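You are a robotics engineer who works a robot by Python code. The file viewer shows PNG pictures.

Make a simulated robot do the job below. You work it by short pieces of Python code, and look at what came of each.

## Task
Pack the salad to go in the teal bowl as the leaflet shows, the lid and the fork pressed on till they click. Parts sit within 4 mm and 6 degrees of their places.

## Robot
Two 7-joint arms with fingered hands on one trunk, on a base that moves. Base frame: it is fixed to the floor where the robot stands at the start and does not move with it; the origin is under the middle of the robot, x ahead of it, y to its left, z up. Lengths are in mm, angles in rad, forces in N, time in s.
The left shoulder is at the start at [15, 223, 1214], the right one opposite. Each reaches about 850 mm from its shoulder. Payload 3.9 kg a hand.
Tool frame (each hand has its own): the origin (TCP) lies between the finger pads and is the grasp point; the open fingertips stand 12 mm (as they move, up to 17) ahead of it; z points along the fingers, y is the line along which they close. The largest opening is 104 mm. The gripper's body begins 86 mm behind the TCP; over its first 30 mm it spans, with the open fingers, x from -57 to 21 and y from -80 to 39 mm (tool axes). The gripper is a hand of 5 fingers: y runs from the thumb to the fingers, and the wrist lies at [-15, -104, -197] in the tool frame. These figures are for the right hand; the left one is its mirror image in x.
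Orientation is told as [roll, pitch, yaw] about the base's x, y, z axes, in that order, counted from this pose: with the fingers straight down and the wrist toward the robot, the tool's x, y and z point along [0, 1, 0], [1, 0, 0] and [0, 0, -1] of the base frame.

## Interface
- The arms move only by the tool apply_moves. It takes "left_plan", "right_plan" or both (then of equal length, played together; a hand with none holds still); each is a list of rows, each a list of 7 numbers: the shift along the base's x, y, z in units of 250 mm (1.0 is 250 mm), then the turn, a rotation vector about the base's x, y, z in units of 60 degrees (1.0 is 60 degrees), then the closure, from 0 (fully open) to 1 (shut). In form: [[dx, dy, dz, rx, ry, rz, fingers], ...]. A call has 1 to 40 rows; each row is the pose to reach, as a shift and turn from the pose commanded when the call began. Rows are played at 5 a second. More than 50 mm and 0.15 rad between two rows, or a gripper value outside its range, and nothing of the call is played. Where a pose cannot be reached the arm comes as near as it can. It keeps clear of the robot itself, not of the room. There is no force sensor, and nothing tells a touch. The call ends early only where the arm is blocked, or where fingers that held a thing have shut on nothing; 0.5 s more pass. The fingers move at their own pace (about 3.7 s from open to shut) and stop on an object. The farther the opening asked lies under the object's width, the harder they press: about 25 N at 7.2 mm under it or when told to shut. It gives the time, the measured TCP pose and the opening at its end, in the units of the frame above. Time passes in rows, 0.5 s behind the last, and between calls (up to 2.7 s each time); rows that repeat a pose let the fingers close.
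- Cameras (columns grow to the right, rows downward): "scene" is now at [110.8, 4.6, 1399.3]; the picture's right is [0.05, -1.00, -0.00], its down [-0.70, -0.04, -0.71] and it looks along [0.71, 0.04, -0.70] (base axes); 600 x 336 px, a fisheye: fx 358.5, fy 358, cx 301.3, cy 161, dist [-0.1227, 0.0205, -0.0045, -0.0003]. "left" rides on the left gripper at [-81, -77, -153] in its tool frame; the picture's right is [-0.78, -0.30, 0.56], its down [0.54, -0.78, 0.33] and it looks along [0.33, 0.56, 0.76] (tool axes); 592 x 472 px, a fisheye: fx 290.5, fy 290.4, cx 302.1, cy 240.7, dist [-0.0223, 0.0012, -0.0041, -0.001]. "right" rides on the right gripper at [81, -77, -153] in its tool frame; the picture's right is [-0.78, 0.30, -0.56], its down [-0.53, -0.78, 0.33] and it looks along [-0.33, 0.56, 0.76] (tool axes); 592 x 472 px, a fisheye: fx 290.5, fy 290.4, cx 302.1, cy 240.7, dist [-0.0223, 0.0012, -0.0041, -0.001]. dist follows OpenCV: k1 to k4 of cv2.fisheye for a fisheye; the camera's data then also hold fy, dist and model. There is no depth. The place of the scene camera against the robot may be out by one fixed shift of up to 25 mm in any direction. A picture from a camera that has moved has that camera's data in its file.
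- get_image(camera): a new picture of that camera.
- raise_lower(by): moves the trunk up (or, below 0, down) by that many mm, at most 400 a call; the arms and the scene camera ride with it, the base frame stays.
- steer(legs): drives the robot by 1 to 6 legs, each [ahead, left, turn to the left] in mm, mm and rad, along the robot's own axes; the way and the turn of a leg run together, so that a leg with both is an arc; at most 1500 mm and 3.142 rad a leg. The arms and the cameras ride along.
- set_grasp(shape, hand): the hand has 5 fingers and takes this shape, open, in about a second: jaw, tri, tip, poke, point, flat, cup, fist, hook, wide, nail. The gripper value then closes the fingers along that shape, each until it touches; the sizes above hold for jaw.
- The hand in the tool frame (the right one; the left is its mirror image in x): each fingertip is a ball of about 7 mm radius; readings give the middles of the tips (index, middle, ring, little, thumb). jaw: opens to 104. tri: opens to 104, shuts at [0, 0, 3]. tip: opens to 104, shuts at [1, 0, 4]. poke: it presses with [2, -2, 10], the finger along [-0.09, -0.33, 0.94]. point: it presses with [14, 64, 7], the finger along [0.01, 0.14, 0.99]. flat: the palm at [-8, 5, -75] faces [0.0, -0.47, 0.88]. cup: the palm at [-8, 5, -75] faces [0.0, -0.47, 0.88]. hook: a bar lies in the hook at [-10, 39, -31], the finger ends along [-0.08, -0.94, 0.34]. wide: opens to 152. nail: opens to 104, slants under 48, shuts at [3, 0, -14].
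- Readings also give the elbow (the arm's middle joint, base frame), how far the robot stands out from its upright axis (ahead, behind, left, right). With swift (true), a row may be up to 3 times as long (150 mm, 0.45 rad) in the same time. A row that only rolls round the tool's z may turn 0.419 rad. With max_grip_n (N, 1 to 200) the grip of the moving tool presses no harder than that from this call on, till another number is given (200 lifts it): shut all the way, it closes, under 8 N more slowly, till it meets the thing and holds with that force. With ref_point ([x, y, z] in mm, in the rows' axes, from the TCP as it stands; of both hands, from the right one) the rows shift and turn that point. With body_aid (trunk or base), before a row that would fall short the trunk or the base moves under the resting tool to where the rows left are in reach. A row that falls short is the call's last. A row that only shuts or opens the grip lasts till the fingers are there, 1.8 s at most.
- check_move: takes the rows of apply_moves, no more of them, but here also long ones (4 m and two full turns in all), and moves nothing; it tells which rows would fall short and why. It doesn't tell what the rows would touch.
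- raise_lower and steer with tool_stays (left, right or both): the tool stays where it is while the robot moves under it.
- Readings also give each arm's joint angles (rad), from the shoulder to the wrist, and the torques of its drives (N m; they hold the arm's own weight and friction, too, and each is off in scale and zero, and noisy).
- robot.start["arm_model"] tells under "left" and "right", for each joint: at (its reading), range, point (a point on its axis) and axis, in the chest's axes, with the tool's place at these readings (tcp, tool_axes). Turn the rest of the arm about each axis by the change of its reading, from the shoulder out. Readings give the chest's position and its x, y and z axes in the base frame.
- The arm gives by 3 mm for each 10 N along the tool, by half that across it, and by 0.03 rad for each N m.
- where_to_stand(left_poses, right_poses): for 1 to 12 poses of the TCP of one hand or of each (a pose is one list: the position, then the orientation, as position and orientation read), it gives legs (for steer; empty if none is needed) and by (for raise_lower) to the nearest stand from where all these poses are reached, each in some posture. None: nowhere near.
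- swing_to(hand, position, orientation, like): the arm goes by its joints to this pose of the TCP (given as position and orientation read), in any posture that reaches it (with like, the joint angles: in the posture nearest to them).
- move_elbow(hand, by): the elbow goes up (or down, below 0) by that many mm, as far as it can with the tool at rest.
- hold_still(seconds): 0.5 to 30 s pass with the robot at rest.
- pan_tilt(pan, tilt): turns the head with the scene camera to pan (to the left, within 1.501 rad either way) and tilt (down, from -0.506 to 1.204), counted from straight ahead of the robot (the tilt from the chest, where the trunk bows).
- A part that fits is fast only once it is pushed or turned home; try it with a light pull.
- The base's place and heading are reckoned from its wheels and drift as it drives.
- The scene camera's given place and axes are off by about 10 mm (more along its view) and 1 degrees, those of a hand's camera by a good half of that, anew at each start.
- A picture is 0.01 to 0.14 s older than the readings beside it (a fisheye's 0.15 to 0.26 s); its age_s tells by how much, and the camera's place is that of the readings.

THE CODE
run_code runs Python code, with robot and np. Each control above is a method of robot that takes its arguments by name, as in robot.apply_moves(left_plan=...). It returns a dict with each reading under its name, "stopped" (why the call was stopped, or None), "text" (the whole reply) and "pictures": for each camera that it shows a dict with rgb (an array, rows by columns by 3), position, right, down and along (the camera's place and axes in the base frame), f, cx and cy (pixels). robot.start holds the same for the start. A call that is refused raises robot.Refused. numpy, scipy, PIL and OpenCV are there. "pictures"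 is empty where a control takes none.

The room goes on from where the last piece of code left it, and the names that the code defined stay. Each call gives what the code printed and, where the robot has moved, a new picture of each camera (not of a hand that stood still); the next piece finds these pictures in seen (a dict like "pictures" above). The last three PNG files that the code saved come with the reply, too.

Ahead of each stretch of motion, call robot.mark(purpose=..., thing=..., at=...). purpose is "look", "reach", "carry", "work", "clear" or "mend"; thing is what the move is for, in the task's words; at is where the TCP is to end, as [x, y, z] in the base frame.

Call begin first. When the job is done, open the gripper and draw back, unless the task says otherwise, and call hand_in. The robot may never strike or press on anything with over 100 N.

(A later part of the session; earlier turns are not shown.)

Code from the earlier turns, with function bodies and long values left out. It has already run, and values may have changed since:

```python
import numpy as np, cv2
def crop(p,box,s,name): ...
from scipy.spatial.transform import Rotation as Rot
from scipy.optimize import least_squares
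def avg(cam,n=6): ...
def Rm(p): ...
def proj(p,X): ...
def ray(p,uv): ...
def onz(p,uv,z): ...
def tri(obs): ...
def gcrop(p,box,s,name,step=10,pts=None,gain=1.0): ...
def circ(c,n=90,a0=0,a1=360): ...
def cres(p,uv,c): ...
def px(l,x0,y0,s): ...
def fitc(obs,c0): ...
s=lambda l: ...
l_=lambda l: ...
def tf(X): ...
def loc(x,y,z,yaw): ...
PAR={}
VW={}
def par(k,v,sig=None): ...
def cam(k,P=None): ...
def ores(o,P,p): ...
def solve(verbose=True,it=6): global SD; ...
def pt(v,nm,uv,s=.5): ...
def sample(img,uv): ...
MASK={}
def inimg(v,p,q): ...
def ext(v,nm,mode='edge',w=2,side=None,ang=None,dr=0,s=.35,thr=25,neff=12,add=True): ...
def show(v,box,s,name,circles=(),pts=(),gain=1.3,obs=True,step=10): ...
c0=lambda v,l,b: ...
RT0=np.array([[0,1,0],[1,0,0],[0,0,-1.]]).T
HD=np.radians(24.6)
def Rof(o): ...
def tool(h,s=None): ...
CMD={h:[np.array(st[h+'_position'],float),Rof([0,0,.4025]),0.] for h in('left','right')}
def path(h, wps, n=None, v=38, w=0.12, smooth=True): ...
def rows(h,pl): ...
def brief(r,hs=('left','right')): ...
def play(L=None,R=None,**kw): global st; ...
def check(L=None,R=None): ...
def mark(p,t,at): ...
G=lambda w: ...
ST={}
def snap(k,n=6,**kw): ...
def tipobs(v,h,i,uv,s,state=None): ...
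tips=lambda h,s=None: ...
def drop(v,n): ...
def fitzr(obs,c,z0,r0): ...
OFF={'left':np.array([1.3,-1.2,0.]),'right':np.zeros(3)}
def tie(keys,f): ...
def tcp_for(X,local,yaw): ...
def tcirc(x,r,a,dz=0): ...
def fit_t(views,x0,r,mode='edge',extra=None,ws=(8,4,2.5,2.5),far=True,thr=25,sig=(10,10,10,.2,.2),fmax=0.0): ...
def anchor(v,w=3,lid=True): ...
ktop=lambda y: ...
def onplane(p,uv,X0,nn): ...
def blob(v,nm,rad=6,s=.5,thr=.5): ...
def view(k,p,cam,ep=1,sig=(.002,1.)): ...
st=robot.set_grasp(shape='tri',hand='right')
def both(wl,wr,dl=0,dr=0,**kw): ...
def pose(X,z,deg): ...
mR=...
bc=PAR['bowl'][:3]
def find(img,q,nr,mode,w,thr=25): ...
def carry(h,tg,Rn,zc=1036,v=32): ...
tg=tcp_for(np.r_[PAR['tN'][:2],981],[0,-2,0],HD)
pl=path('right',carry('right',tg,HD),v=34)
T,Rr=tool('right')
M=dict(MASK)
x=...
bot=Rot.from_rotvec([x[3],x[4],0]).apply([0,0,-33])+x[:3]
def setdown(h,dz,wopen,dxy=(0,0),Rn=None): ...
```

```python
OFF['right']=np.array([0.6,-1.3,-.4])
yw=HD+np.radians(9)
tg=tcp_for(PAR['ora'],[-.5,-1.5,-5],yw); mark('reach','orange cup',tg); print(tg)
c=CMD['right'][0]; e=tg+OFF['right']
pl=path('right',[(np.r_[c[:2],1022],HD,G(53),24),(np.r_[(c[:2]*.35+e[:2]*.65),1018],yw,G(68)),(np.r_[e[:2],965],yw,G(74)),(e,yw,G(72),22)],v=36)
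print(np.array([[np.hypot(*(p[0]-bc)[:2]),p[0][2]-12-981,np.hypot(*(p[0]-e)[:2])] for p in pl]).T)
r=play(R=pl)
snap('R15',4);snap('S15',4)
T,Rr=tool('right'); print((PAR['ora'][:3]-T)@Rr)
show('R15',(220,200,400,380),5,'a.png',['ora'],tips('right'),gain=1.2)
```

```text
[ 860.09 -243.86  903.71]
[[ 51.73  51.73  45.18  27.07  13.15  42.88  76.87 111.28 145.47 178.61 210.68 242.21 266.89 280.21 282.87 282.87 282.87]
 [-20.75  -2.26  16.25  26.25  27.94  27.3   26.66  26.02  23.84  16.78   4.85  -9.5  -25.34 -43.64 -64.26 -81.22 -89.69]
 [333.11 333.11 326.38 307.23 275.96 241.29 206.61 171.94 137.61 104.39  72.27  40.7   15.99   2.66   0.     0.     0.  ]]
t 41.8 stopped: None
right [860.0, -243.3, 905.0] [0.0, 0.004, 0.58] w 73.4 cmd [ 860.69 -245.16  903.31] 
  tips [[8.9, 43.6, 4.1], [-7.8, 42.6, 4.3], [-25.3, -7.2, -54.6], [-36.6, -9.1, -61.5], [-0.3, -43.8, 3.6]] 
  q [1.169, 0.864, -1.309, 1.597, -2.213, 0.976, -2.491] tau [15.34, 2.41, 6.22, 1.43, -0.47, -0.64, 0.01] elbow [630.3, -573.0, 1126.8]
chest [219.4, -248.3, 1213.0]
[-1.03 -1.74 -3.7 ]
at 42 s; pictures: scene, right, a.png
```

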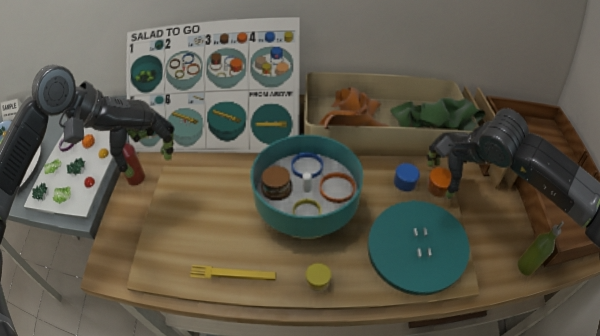

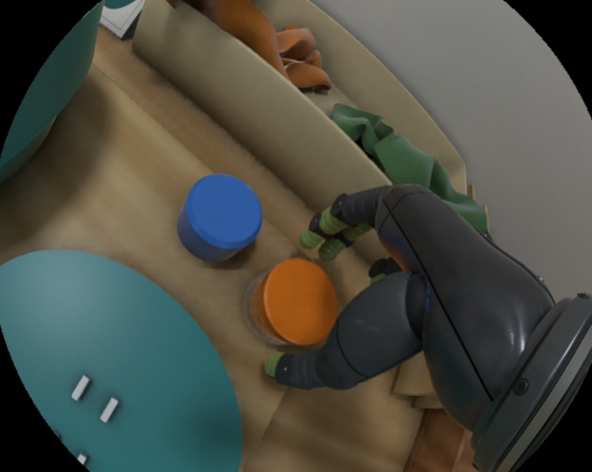

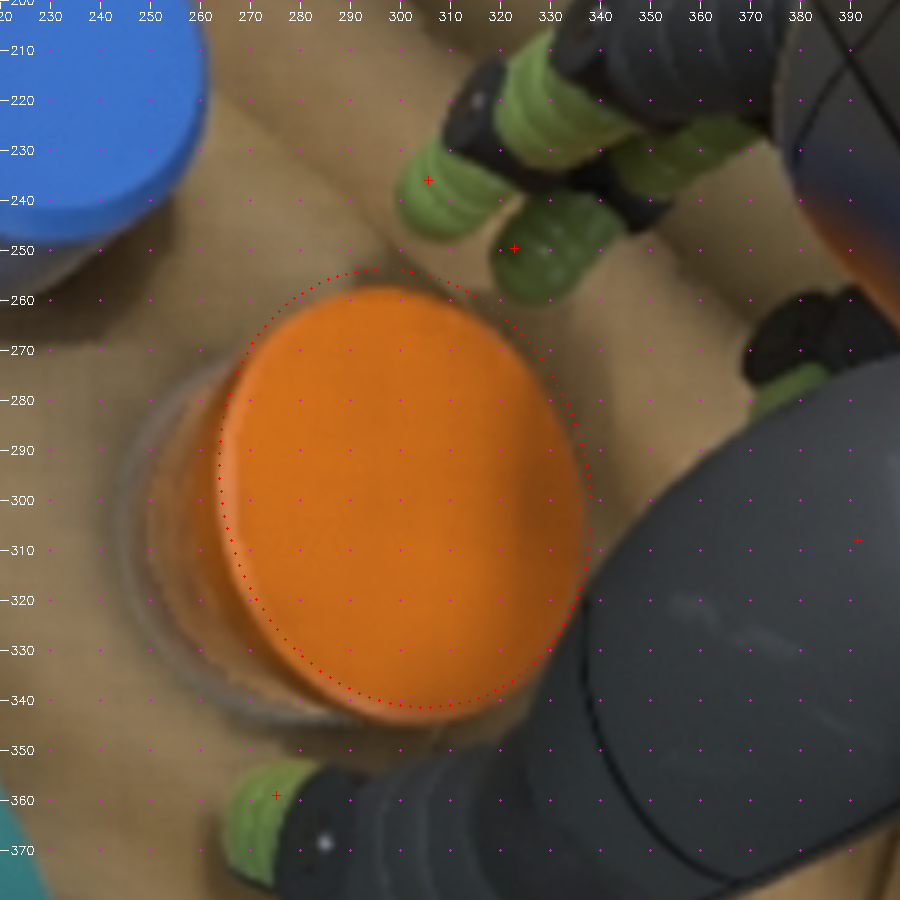

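```python
r=play(R=[(CMD['right'][0],CMD['right'][1],G(45))])
if r['right_gripper_width']>47 and not r['stopped']:
    tg=tcp_for(np.r_[PAR['tO'][:2],981],[-.7,-1.5,0],yw); mark('carry','orange cup',tg-[0,0,18])
    c=CMD['right'][0]; e=tg+OFF['right']; g=CMD['right'][2]
    pl=path('right',[(c+[0,0,60],yw,g,26),(np.r_[c[:2]*.75+e[:2]*.25,1036],yw,g),(np.r_[e[:2],1040],yw,g),(e,yw,g,20)],v=34)
    print(np.array([[np.hypot(*(p[0]-bc)[:2]),p[0][2]-29-981] for p in pl]).T)
    r=play(R=pl)
    snap('R16');snap('S16',4);snap('L16')
```

```text
t 43.8 stopped: None
right [860.2, -243.4, 904.2] [0.0, 0.004, 0.58] w 49.4 cmd [ 860.69 -245.16  903.31] 
  tips [[8.5, 31.9, 4.1], [-7.9, 31.6, 3.3], [-25.4, -6.0, -64.4], [-35.3, -7.3, -70.3], [-0.1, -33.1, 2.5]] 
  q [1.169, 0.866, -1.309, 1.599, -2.215, 0.976, -2.489] tau [15.57, 2.46, 6.09, 1.21, -0.25, -0.65, -0.07] elbow [631.3, -576.9, 1124.0]
chest [219.4, -248.3, 1213.0]
[[282.87 282.79 277.37 264.66 244.87 220.14 190.85 158.02 124.94  92.19  67.98  55.65  53.97  53.97  53.97]
 [-96.56 -76.27 -50.75 -24.98   0.25  17.84  26.26  27.57  28.34  28.94  24.34  12.46  -6.   -21.6  -29.4 ]]
t 47.3 stopped: None
right [718.4, -61.4, 979.2] [-0.004, 0.003, 0.586] w 49.4 cmd [719.73 -64.09 980.6 ] 
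  tips [[8.5, 31.9, 4.1], [-7.9, 31.6, 3.3], [-25.2, -4.8, -64.8], [-37.2, -6.8, -71.5], [-0.1, -33.1, 2.5]] 
  q [1.333, 0.433, -1.37, 1.784, -2.358, 1.428, -2.012] tau [17.35, 0.27, 6.34, 1.48, -0.68, -0.36, -0.01] elbow [663.0, -434.7, 1141.1]
chest [218.7, -247.4, 1214.4]
at 47 s; pictures: scene, right
```

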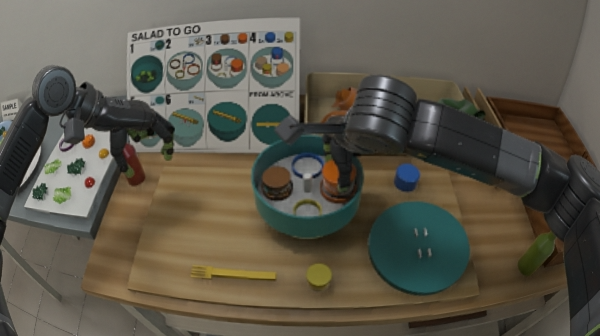

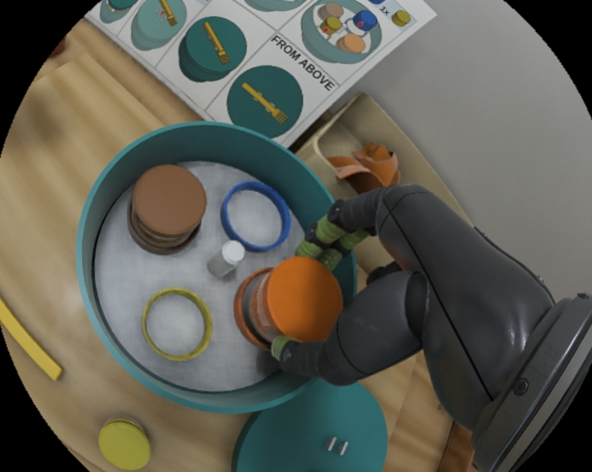

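```python
MASK['R15']=mR; MASK['R16']=mR; MASK['L16']=[[(300,0),(320,60),(410,45),(410,0)]]
for w in(5,2.5):
    ext('R15','lid','teal',side='far',w=w); ext('R15','blu',w=w-1,neff=6,side='far'); ext('R15','ora',w=w-1,neff=6,side='far')
    ext('R16','bowl','teal',w=w,side='far'); ext('R16','lid','teal',side='far',w=w); ext('R16','yel',w=w-1,neff=6)
    for k in 'BY': ext('R16','t'+k,'satf',side='far',w=w-1,neff=4,s=.5)
    anchor('L16',w-1,lid=False); ext('L16','yel',w=3,neff=6)
    solve(['cR','bowl','tO','vR16','vL16'] if w<3 else False,it=4)
def cupfit(h,vs,uv,r,ring):
    T,Rr=tool(h); M=dict(MASK)
    for v in vs: MASK[v]=[]
    MASK[vs[0]]=[[(272,332),(305,338),(325,335),(340,310),(400,400),(272,400)]] if h=='right' else [[(328,322),(275,322),(262,290),(200,400),(328,400)]]
    x=fit_t(vs,list(onz(cam(vs[0]),uv,T[2]+5)[0])+[0,0],r,far=False,ws=(3,2,1.5),thr=15,sig=(10,10,2,.03,.03))
    MASK.update(M); bot=Rot.from_rotvec([x[3],x[4],0]).apply([0,0,-33])+x[:3]
    print('top-ring',x[:3]-PAR[ring][:3],'bottom-ring',bot-PAR[ring][:3],'local',(x[:3]-T)@Rr)
    show(vs[0],(215,215,385,385),6,'a.png',['bowl',ring,list(x[:3])+[r],list(bot)+[r-1]],gain=1.3,step=0); return x,bot
x,bot=cupfit('right',['R16','L16'],(304,299),27.9,'tO')
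show('L16',(300,0,470,140),6,'b.png',['bowl','tO',list(x[:3])+[28],list(bot)+[27],list(PAR['tN'][:2])+[968,24]],gain=1.4,step=0)
```

```text
cR [-3.9   2.33 -1.15  0.1  -1.92  4.57] +- [1.43 1.25 1.41 0.64 0.58 0.92]
bowl [694.69 -16.43 980.1   93.95] +- [0.57 0.42 0.84 0.14]
tO [718.7  -64.18 944.21  31.5 ] +- [0.62 0.44 0.92 0.12]
vR16 [-0.31 -1.24  0.75 -0.98  0.02  0.52] +- [1.31 1.4  1.09 0.47 0.46 0.4 ]
vL16 [ 0.37  0.6  -0.73  0.15 -0.95  0.55] +- [1.6  1.38 1.39 0.59 0.55 0.57]
fit [718.   -63.04 983.44] tilt deg [-4.25 -2.02] med px 0.25176476148514254 [87, 138]
top-ring [-0.7   1.14 39.23] bottom-ring [ 0.46 -1.31  6.34] local [-1.17 -1.25 -4.23]
at 47 s; pictures: a.png, b.png
```

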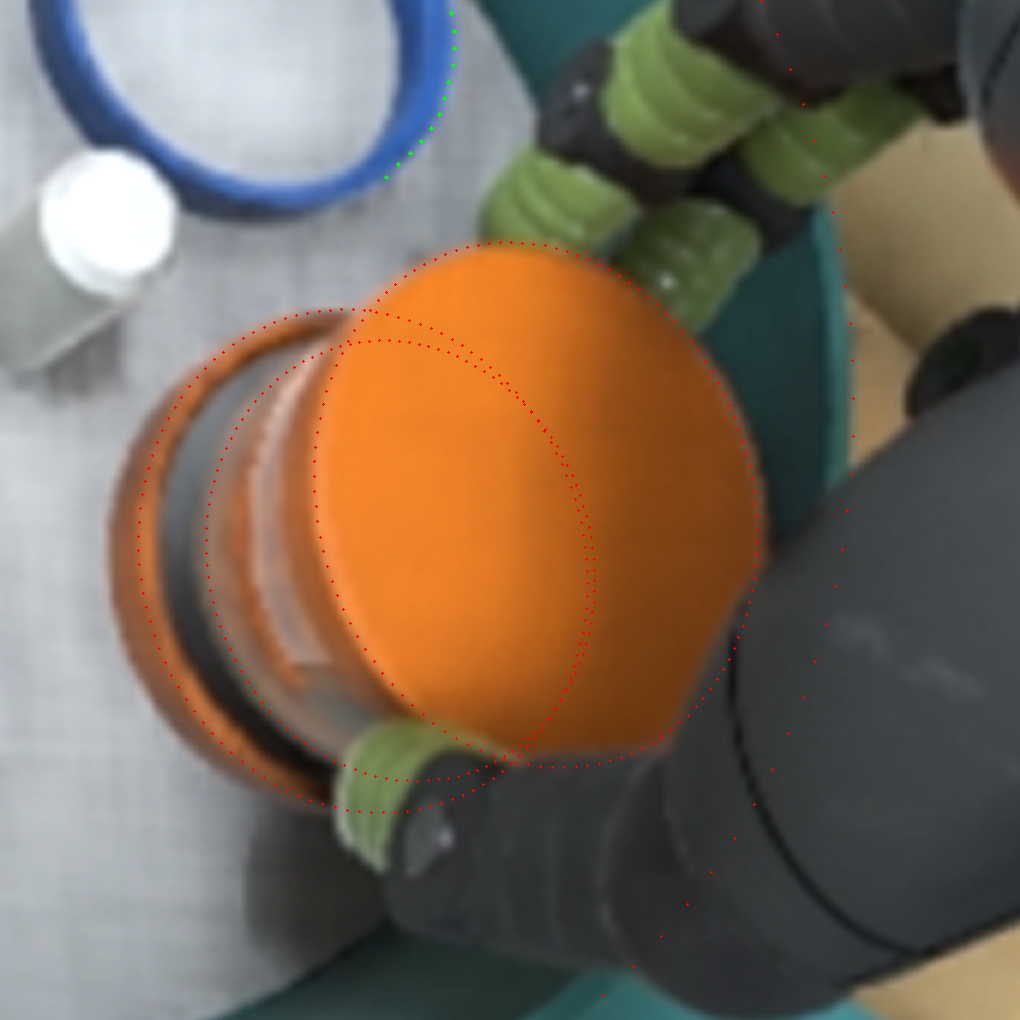

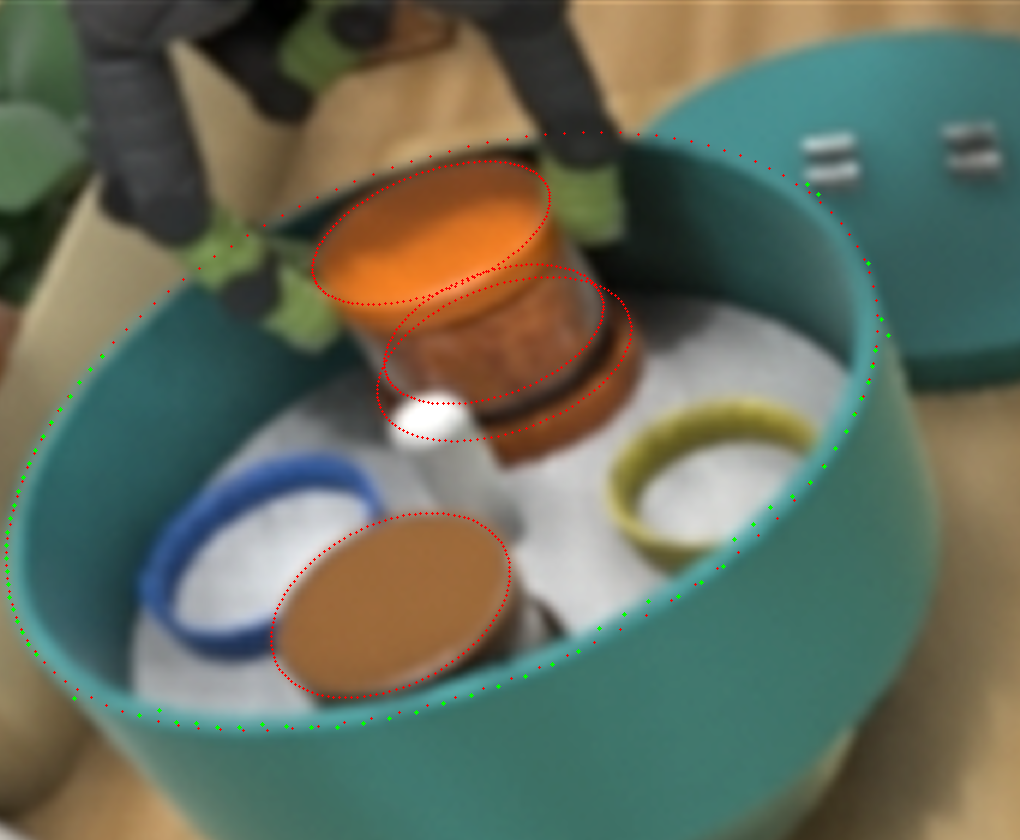

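```python
T,Rr=tool('right'); mark('carry','orange cup',T-[0,0,15.5])
r=setdown('right',15.5,59,(-.2,.4))
snap('R17',4); MASK['R17']=mR; snap('L17',4); MASK['L17']=MASK['L16']
for w in(5,2.5):
    ext('R17','bowl','teal',w=w,side='far'); ext('R17','lid','teal',side='far',w=w); ext('R17','yel',w=w-1,neff=6); anchor('L17',w-1,lid=False);ext('L17','yel',w=3,neff=6); solve(False,it=3)
show('L17',(300,0,470,140),5,'b.png',['bowl',list(PAR['tO'][:2])+[968,28],list(PAR['tN'][:2])+[968,24]],gain=1.4,step=0)
AM=robot.start['arm_model']
def fk(h,q,s=None):
    s=s or st; m=AM[h]; Rc=np.array(s['chest axes']).T; pc=np.array(s['chest position']); A=np.eye(3); b=np.zeros(3); pts=[]
    for i in range(7):
        p=np.array(m['point'][i]); pts.append(Rc@(A@p+b)+pc); ax=np.array(m['axis'][i]); Q=Rot.from_rotvec(ax/np.linalg.norm(ax)*(q[i]-m['at'][i])).as_matrix()
        b=b+A@(p-Q@p); A=A@Q
    return Rc@(A@np.array(m['tcp'])+b)+pc,Rc@A@np.array(m['tool_axes']).T,pts
def ik(h,pos,R_,q0,q3=None):
    Rt=R_.as_matrix()@RT0; lo,hi=np.array(AM[h]['range']).T; lo=lo+.04;hi=hi-.04
    def f(q):
        p,Rq,_=fk(h,q); return np.r_[p-pos,Rot.from_matrix(Rq@Rt.T).as_rotvec()*300,(q-q0)*1.,0 if q3 is None else (q[2]-q3)*20]
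    s=least_squares(f,np.clip(q0,lo+1e-3,hi-1e-3),bounds=(lo,hi)); return s.x,np.linalg.norm(s.fun[:6])
q0=np.array(st['right_joint angles']); print(fk('right',q0)[0])
for z in(1035,963):
  for d in(50,70,85,95):
    q,e=ik('right',np.r_[PAR['tB'][:2],z],Rof([0,0,HD+np.radians(d)]),q0); print(z,d,q,round(e,1),fk('right',q)[2][3])
    q,e=ik('right',np.r_[PAR['tB'][:2],z],Rof([0,0,HD+np.radians(d)]),q0*[1,1,1,1,1,-1,1]+[0,0,0,0,np.pi,0,np.pi]); print('    other',q,round(e,1))
```

```text
t 49.5 stopped: None
right [718.9, -60.5, 964.3] [-0.004, 0.003, 0.586] w 59.5 cmd [719.53 -63.69 965.1 ] 
  tips [[10.0, 36.4, 4.3], [-7.8, 36.9, 3.5], [-24.8, -7.1, -58.5], [-37.5, -8.1, -66.1], [0.2, -37.8, 3.5]] 
  q [1.312, 0.433, -1.388, 1.773, -2.384, 1.401, -2.005] tau [16.71, -0.13, 6.06, 1.29, -0.68, -0.32, -0.04] elbow [662.5, -433.9, 1133.9]
chest [218.6, -247.5, 1214.4]
[716.65 -61.55 966.69]
1035 50 [ 1.69  0.33 -1.68  1.37 -1.57  0.88 -2.96] 4.5 [ 664.56 -394.96 1245.33]
    other [ 1.38  0.28 -1.17  1.35  1.24 -1.2   0.08] 0.0
1035 70 [ 1.84  0.35 -1.91  1.57 -1.57  0.65 -2.96] 78.6 [ 659.3  -405.07 1285.93]
    other [ 1.33  0.21 -1.03  1.17  1.39 -1.31 -0.42] 0.0
1035 85 [ 2.04  0.1  -2.53  1.18 -2.82 -0.73 -1.58] 58.0 [ 625.69 -336.73 1342.78]
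    other [ 1.33  0.13 -0.94  0.99  1.47 -1.44 -0.78] 0.0
1035 95 [ 1.99  0.07 -2.53  1.06 -2.82 -0.9  -1.68] 63.5 [ 627.13 -325.99 1330.07]
    other [ 1.36  0.06 -0.89  0.84  1.5  -1.54 -1.01] 0.0
963 50 [ 1.64  0.31 -1.83  1.34 -1.58  0.7  -2.96] 1.8 [ 664.69 -387.03 1225.63]
    other [ 1.28  0.3  -1.25  1.33  1.19 -1.07  0.07] 0.0
963 70 [ 1.82  0.28 -2.12  1.53 -1.57  0.42 -2.96] 70.8 [ 658.07 -383.99 1278.55]
    other [ 1.22  0.22 -1.08  1.16  1.36 -1.19 -0.48] 0.0
963 85 [ 1.9   0.1  -2.53  1.16 -2.82 -0.63 -1.68] 54.3 [ 639.24 -331.2  1300.34]
    other [ 1.23  0.13 -0.98  0.97  1.44 -1.34 -0.85] 0.0
963 95 [ 1.86  0.07 -2.53  1.06 -2.82 -0.79 -1.79] 63.2 [ 639.35 -323.37 1289.2 ]
    other [ 1.25  0.06 -0.93  0.82  1.47 -1.44 -1.09] 0.0
at 50 s; pictures: scene, right, b.png
```

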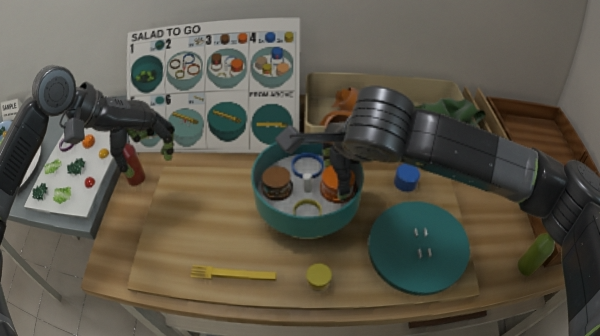

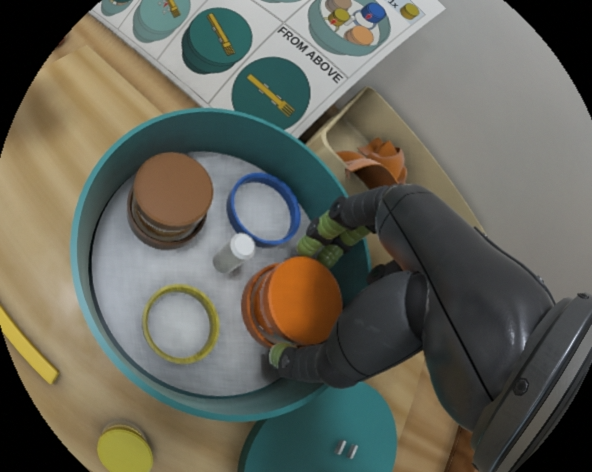

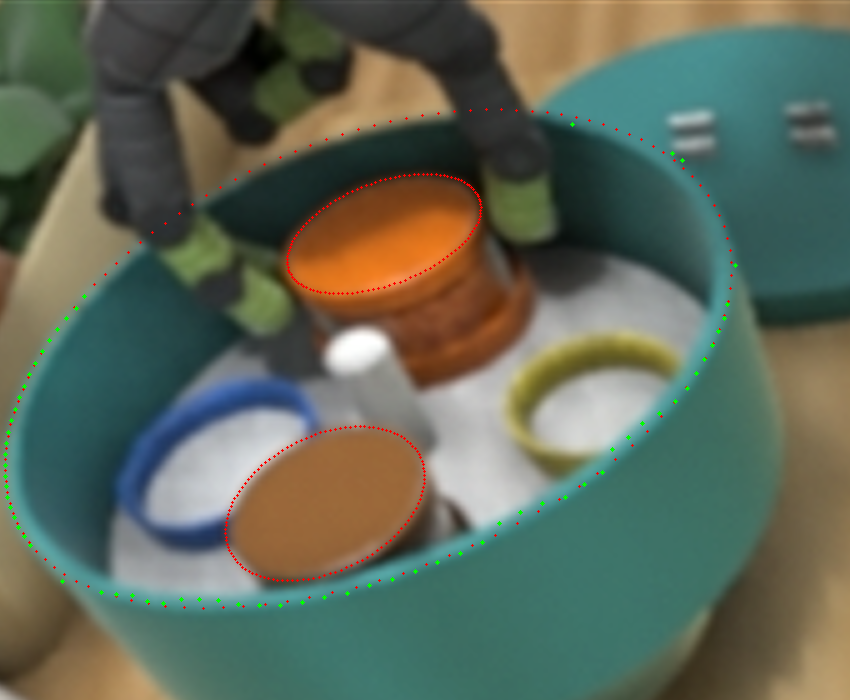

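```python
show('R15',(40,360,140,472),9,'a.png',[],['c1','c2','c3','c4'],gain=1.4)
show('L10',(380,50,570,215),6,'b.png',['lid',PAR['lid']-[0,0,12,0]],['c1','c2','c3','c4'],gain=1.5,obs=False)
show('R13',(20,355,200,472),7,'c.png',[],['fend','fneck'],gain=1.2)
print([(k,PAR[k]) for k in('lid','c1','c2','c3','c4','fend','fneck','tray','brdFR')])
```

```text
[('lid', array([ 701.08, -242.32,  887.91,   99.08])), ('c1', array([ 717.19, -224.35,  894.56])), ('c2', array([ 725.05, -241.63,  894.72])), ('c3', array([ 677.32, -242.7 ,  894.29])), ('c4', array([ 684.8 , -260.16,  894.42])), ('fend', array([542.78, -31.89, 882.74])), ('fneck', array([497.02,  67.5 , 882.36])), ('tray', array([608.85, 179.5 , 878.23,  89.06])), ('brdFR', array([ 645.07, -385.53,  870.14]))]
at 50 s; pictures: a.png, b.png, c.png
```

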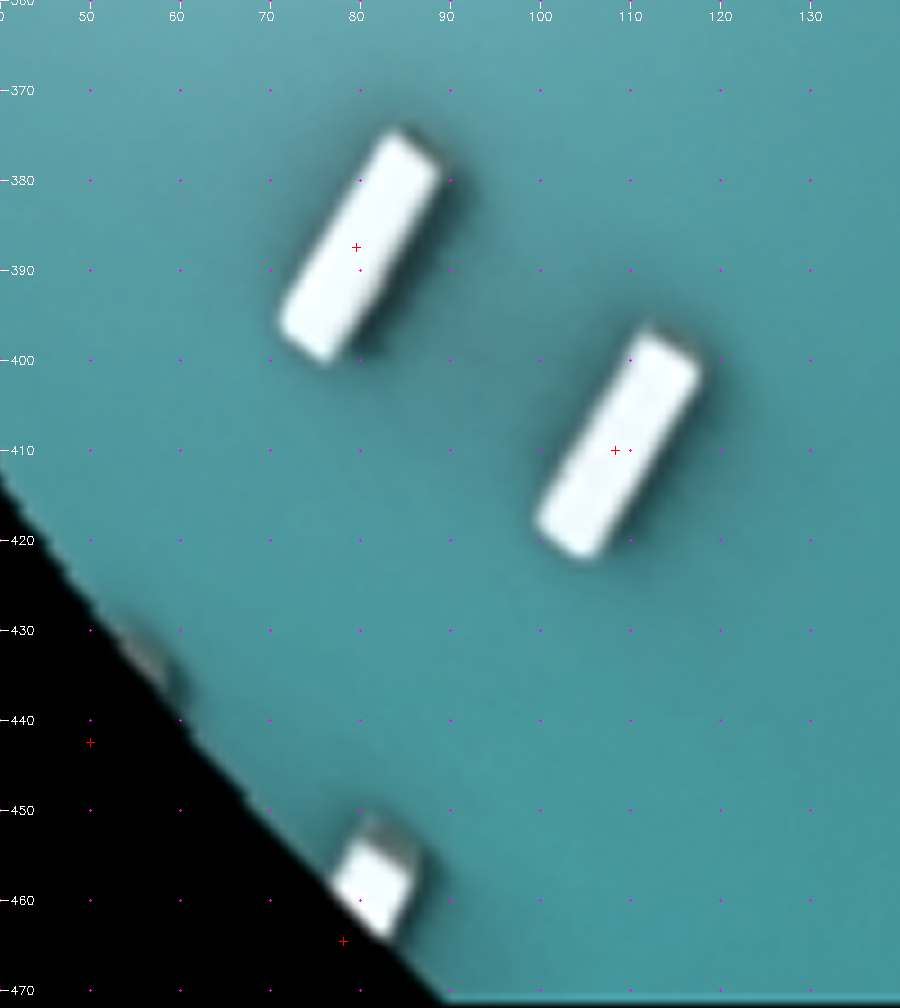

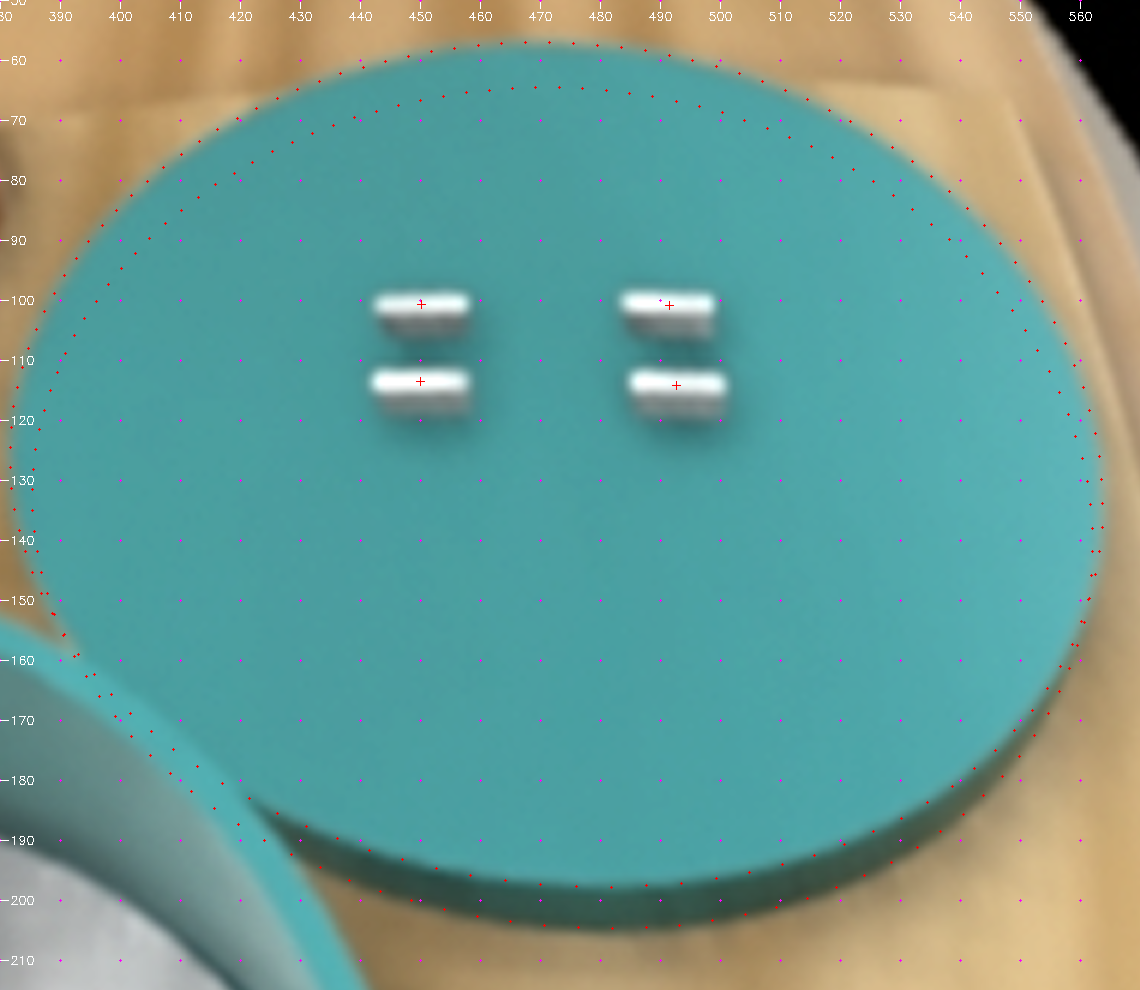

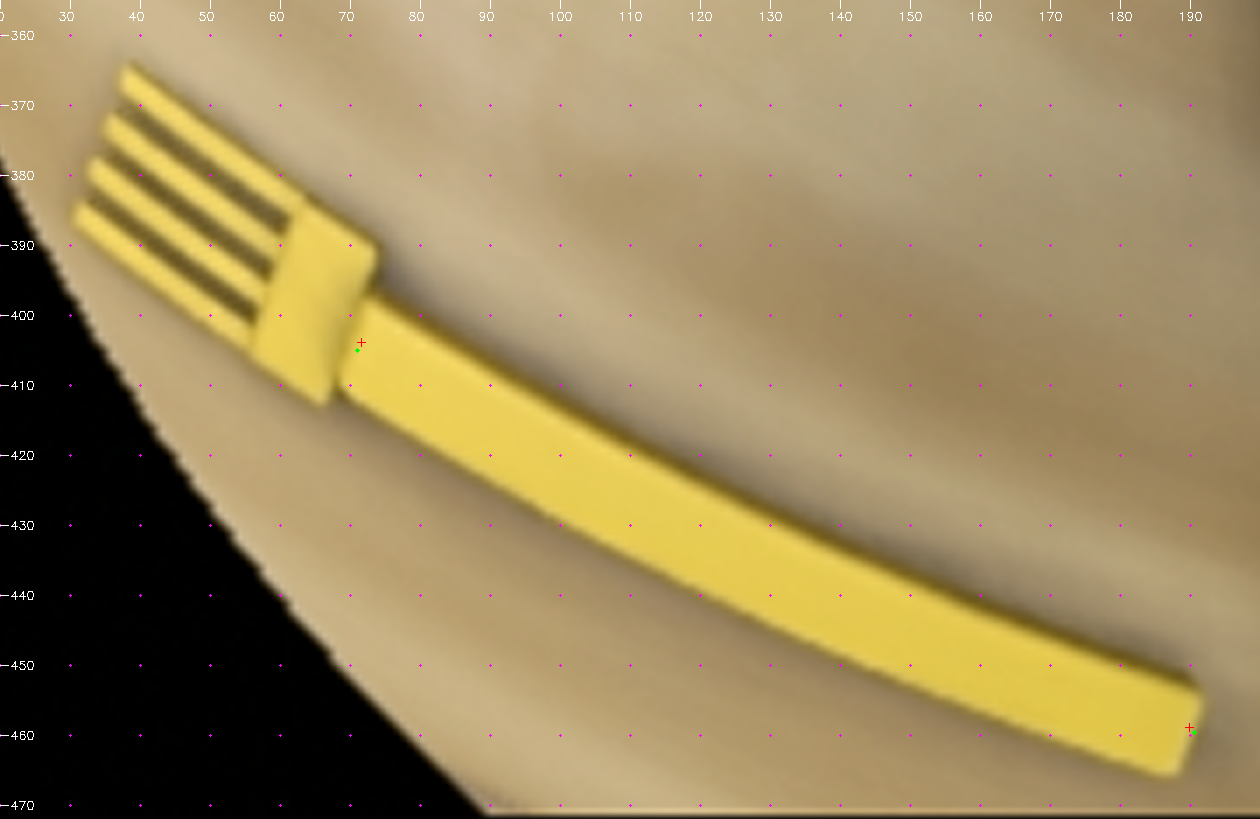

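```python
q0=np.array(st['left_joint angles'])
yw=HD+np.radians(-42)
tg=tcp_for(PAR['blu'],[.5,-1.,-4],yw); print(tg,PAR['blu'])
for nm,X,d in(('blue',tg,-42),('blue up',tg+[0,0,135],-42),('ringB',np.r_[PAR['tB'][:2],963],-97),('yel',PAR['yel'][:3],-60),('ringY',np.r_[PAR['tY'][:2],963],-80),('lid',PAR['lid'][:3]+[0,0,11],-90),('lid on',bc+[0,0,15],0),('fork',[510,40,886],-180),('fork0',[510,40,886],0),('fork on',bc+[0,0,15],-180)):
    q,e=ik('left',np.array(X),Rof([0,0,HD+np.radians(d)]),q0); P_=fk('left',q)[2]; print(nm,q,round(e,1),P_[3],P_[5])
OFF['left']=np.array([1.5,-1.,-.5]); e=tg+OFF['left']; c=CMD['right'][0]
L,R=both([([720,0,1050],yw,G(62)),(np.r_[e[:2]+[-8,10],1015],yw,G(68)),(np.r_[e[:2],975],yw,G(68),25),(np.r_[e[:2],940],yw,G(68),22)],
 [(np.r_[c[:2],1030],CMD['right'][1],G(59),24),([765,-445,1140],.36,G(59))],dl=3,v=36)
print(len(L)); check(L,R)
print(np.array([[np.linalg.norm(a[0]-b_[0]),np.hypot(*(a[0]-bc)[:2]),a[0][2]] for a,b_ in zip(L,R)]).T.round())
```

```text
[ 843.94 -173.24  902.18] [ 843.13 -172.46  906.18   25.43]
blue [ 1.17 -0.25 -1.1   0.74  0.76 -0.99  0.2 ] 0.0 [ 471.88   -4.3  1096.5 ] [ 748.73 -127.61 1099.48]
blue up [ 1.39 -0.23 -1.06  0.84  0.89 -1.21  0.25] 0.0 [ 488.41   10.49 1163.65] [ 748.74 -127.61 1234.48]
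ringB [ 1.21  0.19 -0.89  0.94  1.47 -1.49 -1.08] 0.0 [ 430.46  136.11 1106.41] [ 727.64  110.7  1160.25]
yel [ 0.69  0.48 -0.97  2.14  0.77 -1.38  0.22] 0.0 [293.46 175.37 988.16] [ 487.38  -25.97 1105.27]
ringY [ 1.01  0.46 -0.93  1.7   1.31 -1.34 -0.38] 0.0 [ 351.75  195.77 1058.78] [ 600.94   56.24 1160.27]
lid [ 1.02 -0.07 -1.14  1.27  1.13 -1.19 -0.44] 0.0 [ 438.24   45.91 1045.02] [ 671.27 -141.02 1096.18]
lid on [ 1.02  0.24 -0.94  1.78  0.43 -1.81  1.01] 0.0 [ 399.09  138.43 1051.4 ] [ 592.69  -46.5  1193.45]
fork [ 1.06  0.53 -1.22  1.57  1.69 -1.97 -2.03] 0.0 [ 343.53  211.57 1073.24] [ 611.29   69.89 1083.24]
fork0 [ 0.35  0.63 -0.74  2.36  0.19 -1.71  0.96] 0.0 [190.46 180.27 959.76] [ 408.79   10.21 1083.33]
fork on [ 1.69 -0.25 -2.51  0.33  2.82 -1.97 -2.64] 2.3 [ 491.57   12.98 1230.21] [ 792.46   13.07 1193.76]
21
every row is in reach
left fingertips at the last pose, as now bent (base frame): [[875.0, -193.0, 936.0], [880.0, -177.0, 936.0], [844.0, -148.0, 995.0], [847.0, -136.0, 1002.0], [808.0, -161.0, 937.0]]
right fingertips at the last pose, as now bent (base frame): [[794.0, -422.0, 1137.0], [801.0, -438.0, 1137.0], [766.0, -469.0, 1199.0], [769.0, -481.0, 1207.0], [728.0, -457.0, 1138.0]]
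[[ 325.  323.  325.  324.  322.  318.  316.  316.  316.  317.  320.  325.  332.  340.  343.  335.  323.  323.  332.  341.  346.]
 [ 268.  268.  268.  253.  225.  189.  154.  119.   85.   53.   32.   42.   71.  104.  138.  172.  198.  213.  217.  219.  219.]
 [1025. 1025. 1025. 1026. 1029. 1032. 1036. 1039. 1042. 1046. 1047. 1045. 1039. 1033. 1027. 1020. 1008.  990.  967.  949.  940.]]
at 50 s; pictures: scene
```

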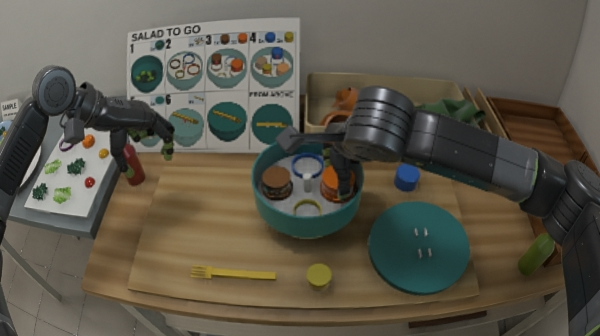

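```python
mark('reach','blue cup',tg)
r=play(L,R)
snap('L18');snap('S18',4);snap('R18')
MASK['L18']=[[(0,280),(190,170),(260,185),(312,238),(310,255),(285,268),(262,300),(275,330),(330,330),(338,355),(325,375),(262,385),(100,472),(0,472)]]
show('L18',(200,180,592,472),3,'a.png',['blu','lid','bowl'],tips('left'),gain=1.3)
```

```text
t 54.9 stopped: None
left [841.6, -173.0, 939.0] [0.001, 0.004, -0.301] w 67.3 cmd [ 845.44 -174.24  940.  ] 
  tips [[-8.2, 39.5, 4.2], [8.0, 39.6, 3.2], [25.8, -7.9, -55.1], [36.7, -8.1, -61.8], [0.0, -40.9, 2.9]] 
  q [1.382, -0.157, -1.456, 0.853, 1.101, -0.937, 0.374] tau [19.26, -1.69, 5.81, 1.19, -0.17, 0.73, -0.01] elbow [482.4, 30.3, 1150.5]
right [764.2, -442.0, 1140.0] [0.002, 0.0, 0.363] w 59.5 cmd [ 765. -445. 1140.] 
  tips [[10.0, 36.4, 4.3], [-7.8, 36.9, 3.5], [-25.5, -6.6, -54.9], [-35.6, -8.4, -62.3], [0.2, -37.8, 3.5]] 
  q [1.47, 1.482, -1.0, 2.08, -1.738, 1.449, -2.519] tau [7.67, 0.67, 5.55, -1.08, -0.48, -0.53, -0.02] elbow [511.8, -720.6, 1218.5]
chest [221.8, -251.0, 1213.4]
at 55 s; pictures: scene, right, left, a.png
```

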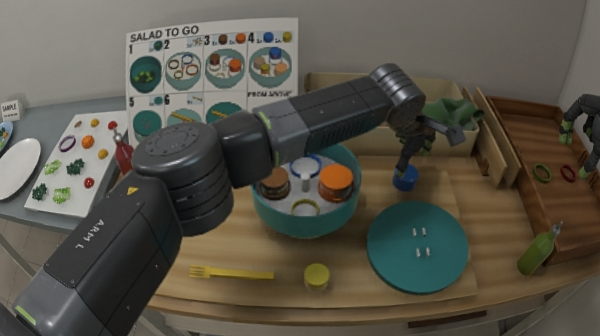

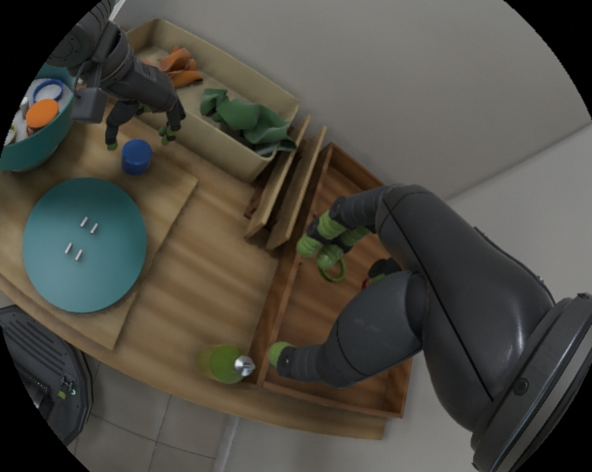

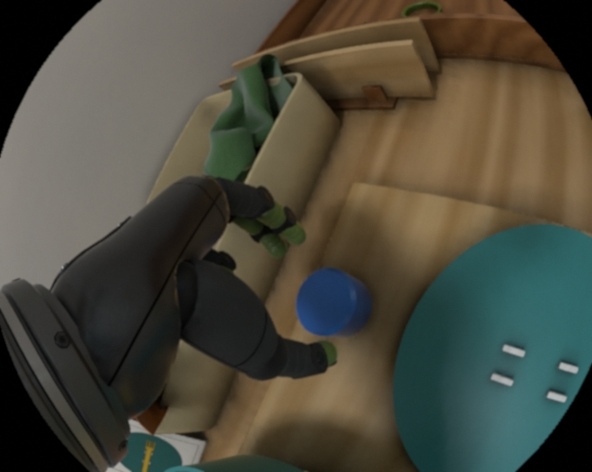

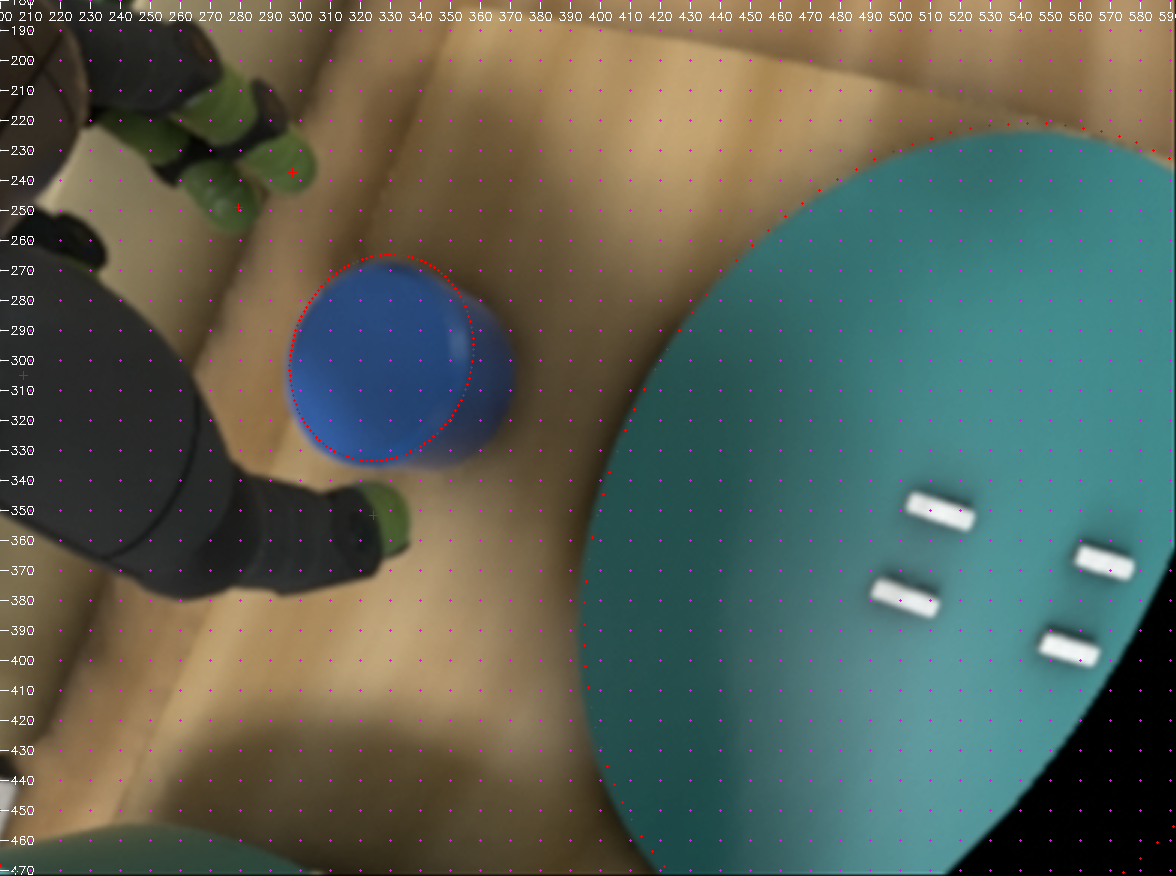

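```python
def tcpfit(v):
    h='left' if v[0]=='L' else 'right'
    nom=np.mean([(VW[k]['p']['position']-tool(h,ST[k])[0])@tool(h,ST[k])[1] for k in ST if k[0]==v[0]],0)
    return VW[v]['p']['position']+PAR['v'+v][3:]@Rm(VW[v]['p'])-(Rot.from_rotvec(PAR['v'+v][:3]@Rm(VW[v]['p'])).as_matrix()@tool(h,ST[v])[1])@nom
for k in('c1','c2','c3','c4'):
    blob('L18',k,15,.5); blob('L10',k,10,.5); blob('L9',k,10,.5)
for k in('c1','c2'): blob('R15',k,17,.5)
for w in(4,2.5):
    ext('L18','lid','teal',w=w); ext('L18','blu',side='far',w=w,neff=6); ext('R18','lid','teal',side='far',w=w); solve(['blu','lid','c1','c2','c3','c4','vL18'] if w<3 else False,it=4)
Te=tcpfit('L18'); print(Te,CMD['left'][0]-Te); OFF['left']=CMD['left'][0]-Te
tg=tcp_for(PAR['blu'],[.3,-1.,-4.5],yw); mark('reach','blue cup',tg)
pl=path('left',[(tg+OFF['left'],yw,G(64))],v=18); pl+=[(pl[-1][0],pl[-1][1],G(41))]
r=play(L=pl,max_grip_n=8)
snap('L19',4); show('L19',(210,200,390,380),5,'a.png',['blu'],tips('left'),gain=1.5)
```

```text
blu [ 842.92 -172.2   906.34   25.38] +- [0.73 0.52 0.9  0.08]
lid [ 701.1  -241.99  888.07   99.  ] +- [0.68 0.52 0.91 0.15]
c1 [ 717.04 -224.06  894.89] +- [0.69 0.53 0.97]
c2 [ 725.09 -241.27  894.8 ] +- [0.71 0.55 0.98]
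c3 [ 677.26 -242.45  894.71] +- [0.7  0.56 0.98]
c4 [ 685.02 -259.82  894.6 ] +- [0.72 0.58 0.99]
vL18 [ 0.91 -0.27 -0.62  0.73 -1.2  -0.91] +- [1.76 1.67 1.44 0.52 0.54 0.49]
[ 841.98 -174.27  940.17] [ 3.46  0.03 -0.17]
t 57.7 stopped: None
left [845.0, -171.1, 901.6] [0.001, 0.004, -0.303] w 44.2 cmd [ 847.24 -172.75  901.67] 
  tips [[-7.9, 29.2, 3.7], [6.9, 29.4, 4.4], [25.2, -6.5, -61.6], [36.8, -8.4, -67.3], [-0.2, -30.2, 3.0]] 
  q [1.318, -0.183, -1.464, 0.778, 1.077, -0.873, 0.333] tau [20.13, -2.35, 4.87, 0.84, -0.13, 0.75, 0.06] elbow [482.4, 21.7, 1130.8]
chest [221.8, -251.1, 1213.4]
at 58 s; pictures: scene, left, a.png
```

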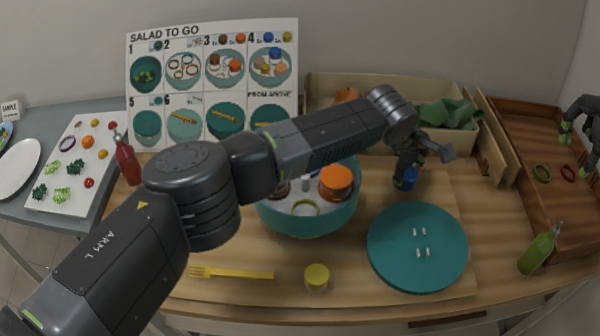

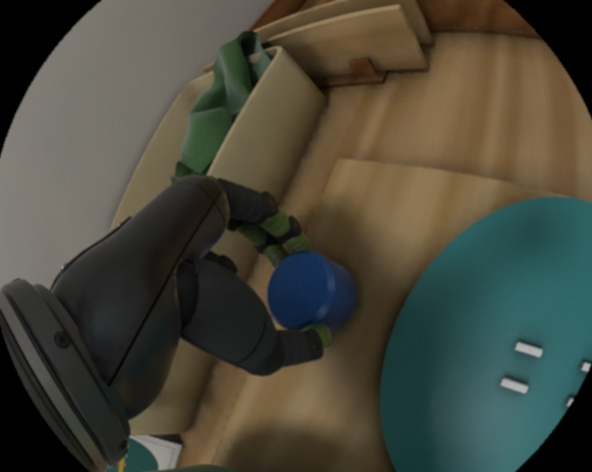

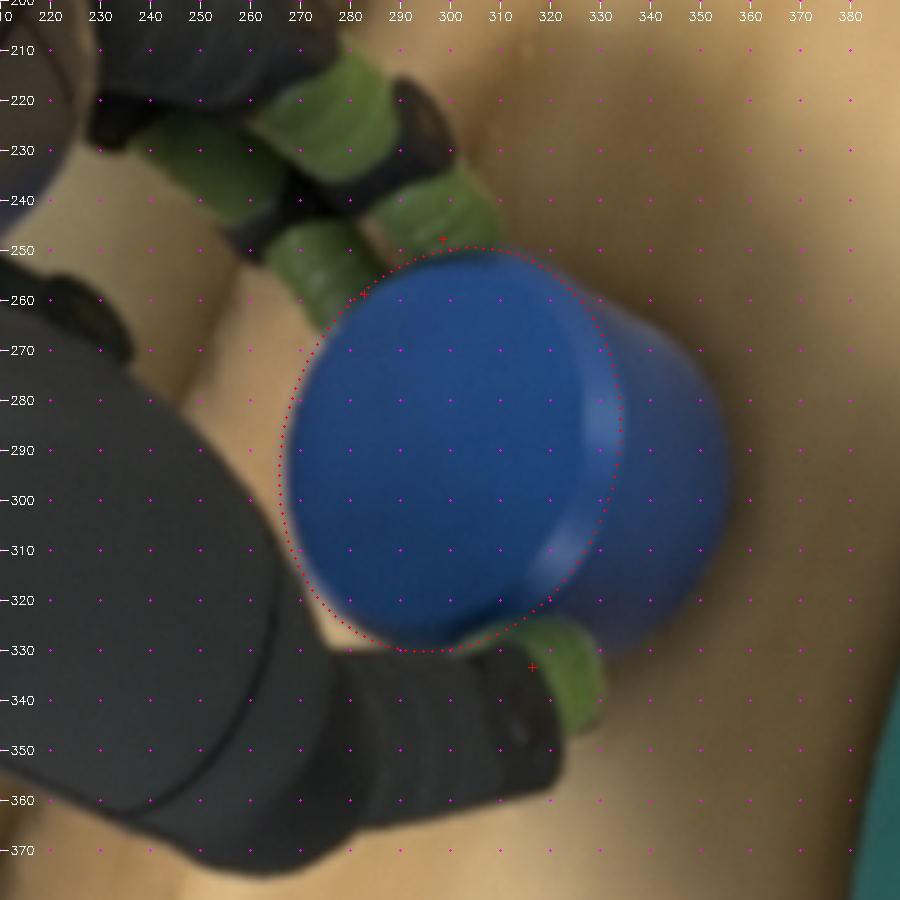

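```python
OFF['left']=np.array([2.2,-.6,-.3]); yw2=HD+np.radians(-98)
tg=tcp_for(np.r_[PAR['tB'][:2],980],[-.3,-1,0],yw2); mark('carry','blue cup',tg-[0,0,18])
c=CMD['left'][0]; e=tg+OFF['left']; g=CMD['left'][2]
pl=path('left',[(c+[0,0,75],yw,g,28),(np.r_[c[:2]*.8+e[:2]*.2,1036],yw*.7+yw2*.3,g),(np.r_[e[:2],1040],yw2,g),(e,yw2,g,20)],v=34,w=.13)
print(np.array([[np.hypot(*(p[0]-bc)[:2]),p[0][2]-28-981] for p in pl]).T.round())
tx=robot.check_move(left_plan=rows('left',pl))['text']; print(tx)
if tx.startswith('every'):
    r=play(L=pl); snap('L20');snap('S20');snap('R20')
```

```text
[[219. 219. 217. 208. 193. 171. 146. 118.  93.  71.  61.  58.  58.  58.  58.]
 [-96. -74. -47. -20.   5.  21.  28.  29.  29.  30.  25.  13.  -6. -21. -29.]]
every row is in reach
left fingertips at the last pose, as now bent (base frame): [[745.0, -24.0, 976.0], [762.0, -20.0, 976.0], [768.0, 20.0, 1041.0], [778.0, 24.0, 1047.0], [737.0, 35.0, 977.0]]
t 61.2 stopped: None
left [745.1, 8.1, 977.6] [-0.002, 0.001, -1.277] w 44.5 cmd [747.63   5.09 979.7 ] 
  tips [[-7.9, 29.2, 3.7], [6.9, 29.4, 4.4], [24.5, -5.0, -65.0], [36.6, -6.1, -70.1], [-0.2, -30.2, 3.0]] 
  q [1.37, 0.278, -1.222, 0.951, 1.799, -1.361, -1.089] tau [20.88, -0.02, 6.0, 1.54, 0.69, 0.48, 0.01] elbow [428.8, 162.2, 1151.3]
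chest [220.2, -248.8, 1213.1]
at 61 s; pictures: scene, left
```

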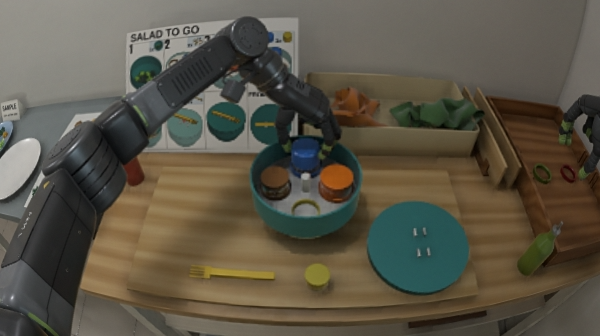

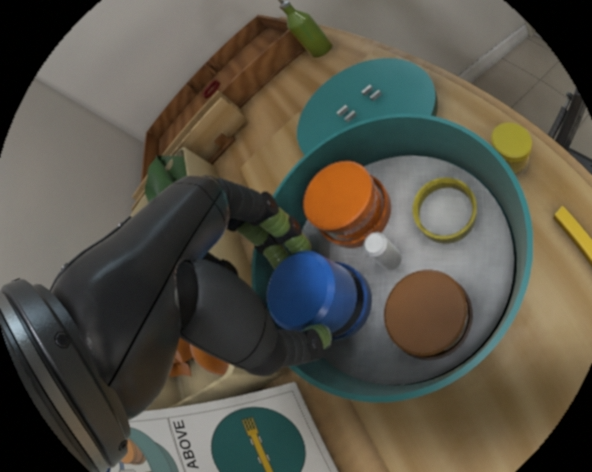

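```python
MASK['L20']=MASK['L18']+[[(295,160),(310,90),(440,60),(440,125),(380,130)]]; MASK['S20']=[[(270,100),(270,150),(345,150),(345,100)]]
for w in(5,2.5):
    ext('L20','bowl','teal',w=w,side='far'); ext('L20','yel',w=w-1,neff=6); ext('L20','tY','satf',side='far',w=w-1,neff=4,s=.5); ext('L20','tray3','fall',w=w-1,ang=[(90,250)])
    anchor('S20'); ext('S20','yel',neff=6)
    solve(['bowl','tB','tY','tray3','vL20','yel'] if w<3 else False,it=4)
x,bot=cupfit('left',['L20','S20'],(301,291),25.3,'tB')
Te=tcpfit('L20'); print(Te,CMD['left'][0]-Te)
show('S20',(240,110,380,240),7,'b.png',['bowl','tB',list(x[:3])+[25.3],list(bot)+[25],list(PAR['tN'][:2])+[968,24],list(PAR['tO'][:2])+[968,28]],gain=1.5,step=0)
```

```text
bowl [695.08 -16.17 979.81  93.93] +- [0.49 0.39 0.79 0.12]
tB [745.22   6.77 943.71  29.42] +- [0.56 0.45 0.87 0.15]
tY [648.56 -38.12 943.94  23.58] +- [0.51 0.4  0.87 0.11]
tray3 [696.58 -15.91 934.12  88.88] +- [0.5  0.39 0.85 0.15]
vL20 [ 1.09  0.95 -0.22 -1.34 -1.75 -1.56] +- [1.65 1.47 1.29 0.48 0.57 0.39]
yel [564.26 -98.58 907.7   20.  ] +- [0.49 0.44 0.85 0.05]
fit [744.4    6.82 984.54] tilt deg [ 0.2 -1.1] med px 0.2583622444750486 [90, 115]
top-ring [-0.82  0.05 40.83] bottom-ring [-0.18  0.17  7.83] local [-1.05  1.01 -6.94]
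[744.87   7.41 980.84] [ 2.76 -2.32 -1.14]
at 61 s; pictures: a.png, b.png
```

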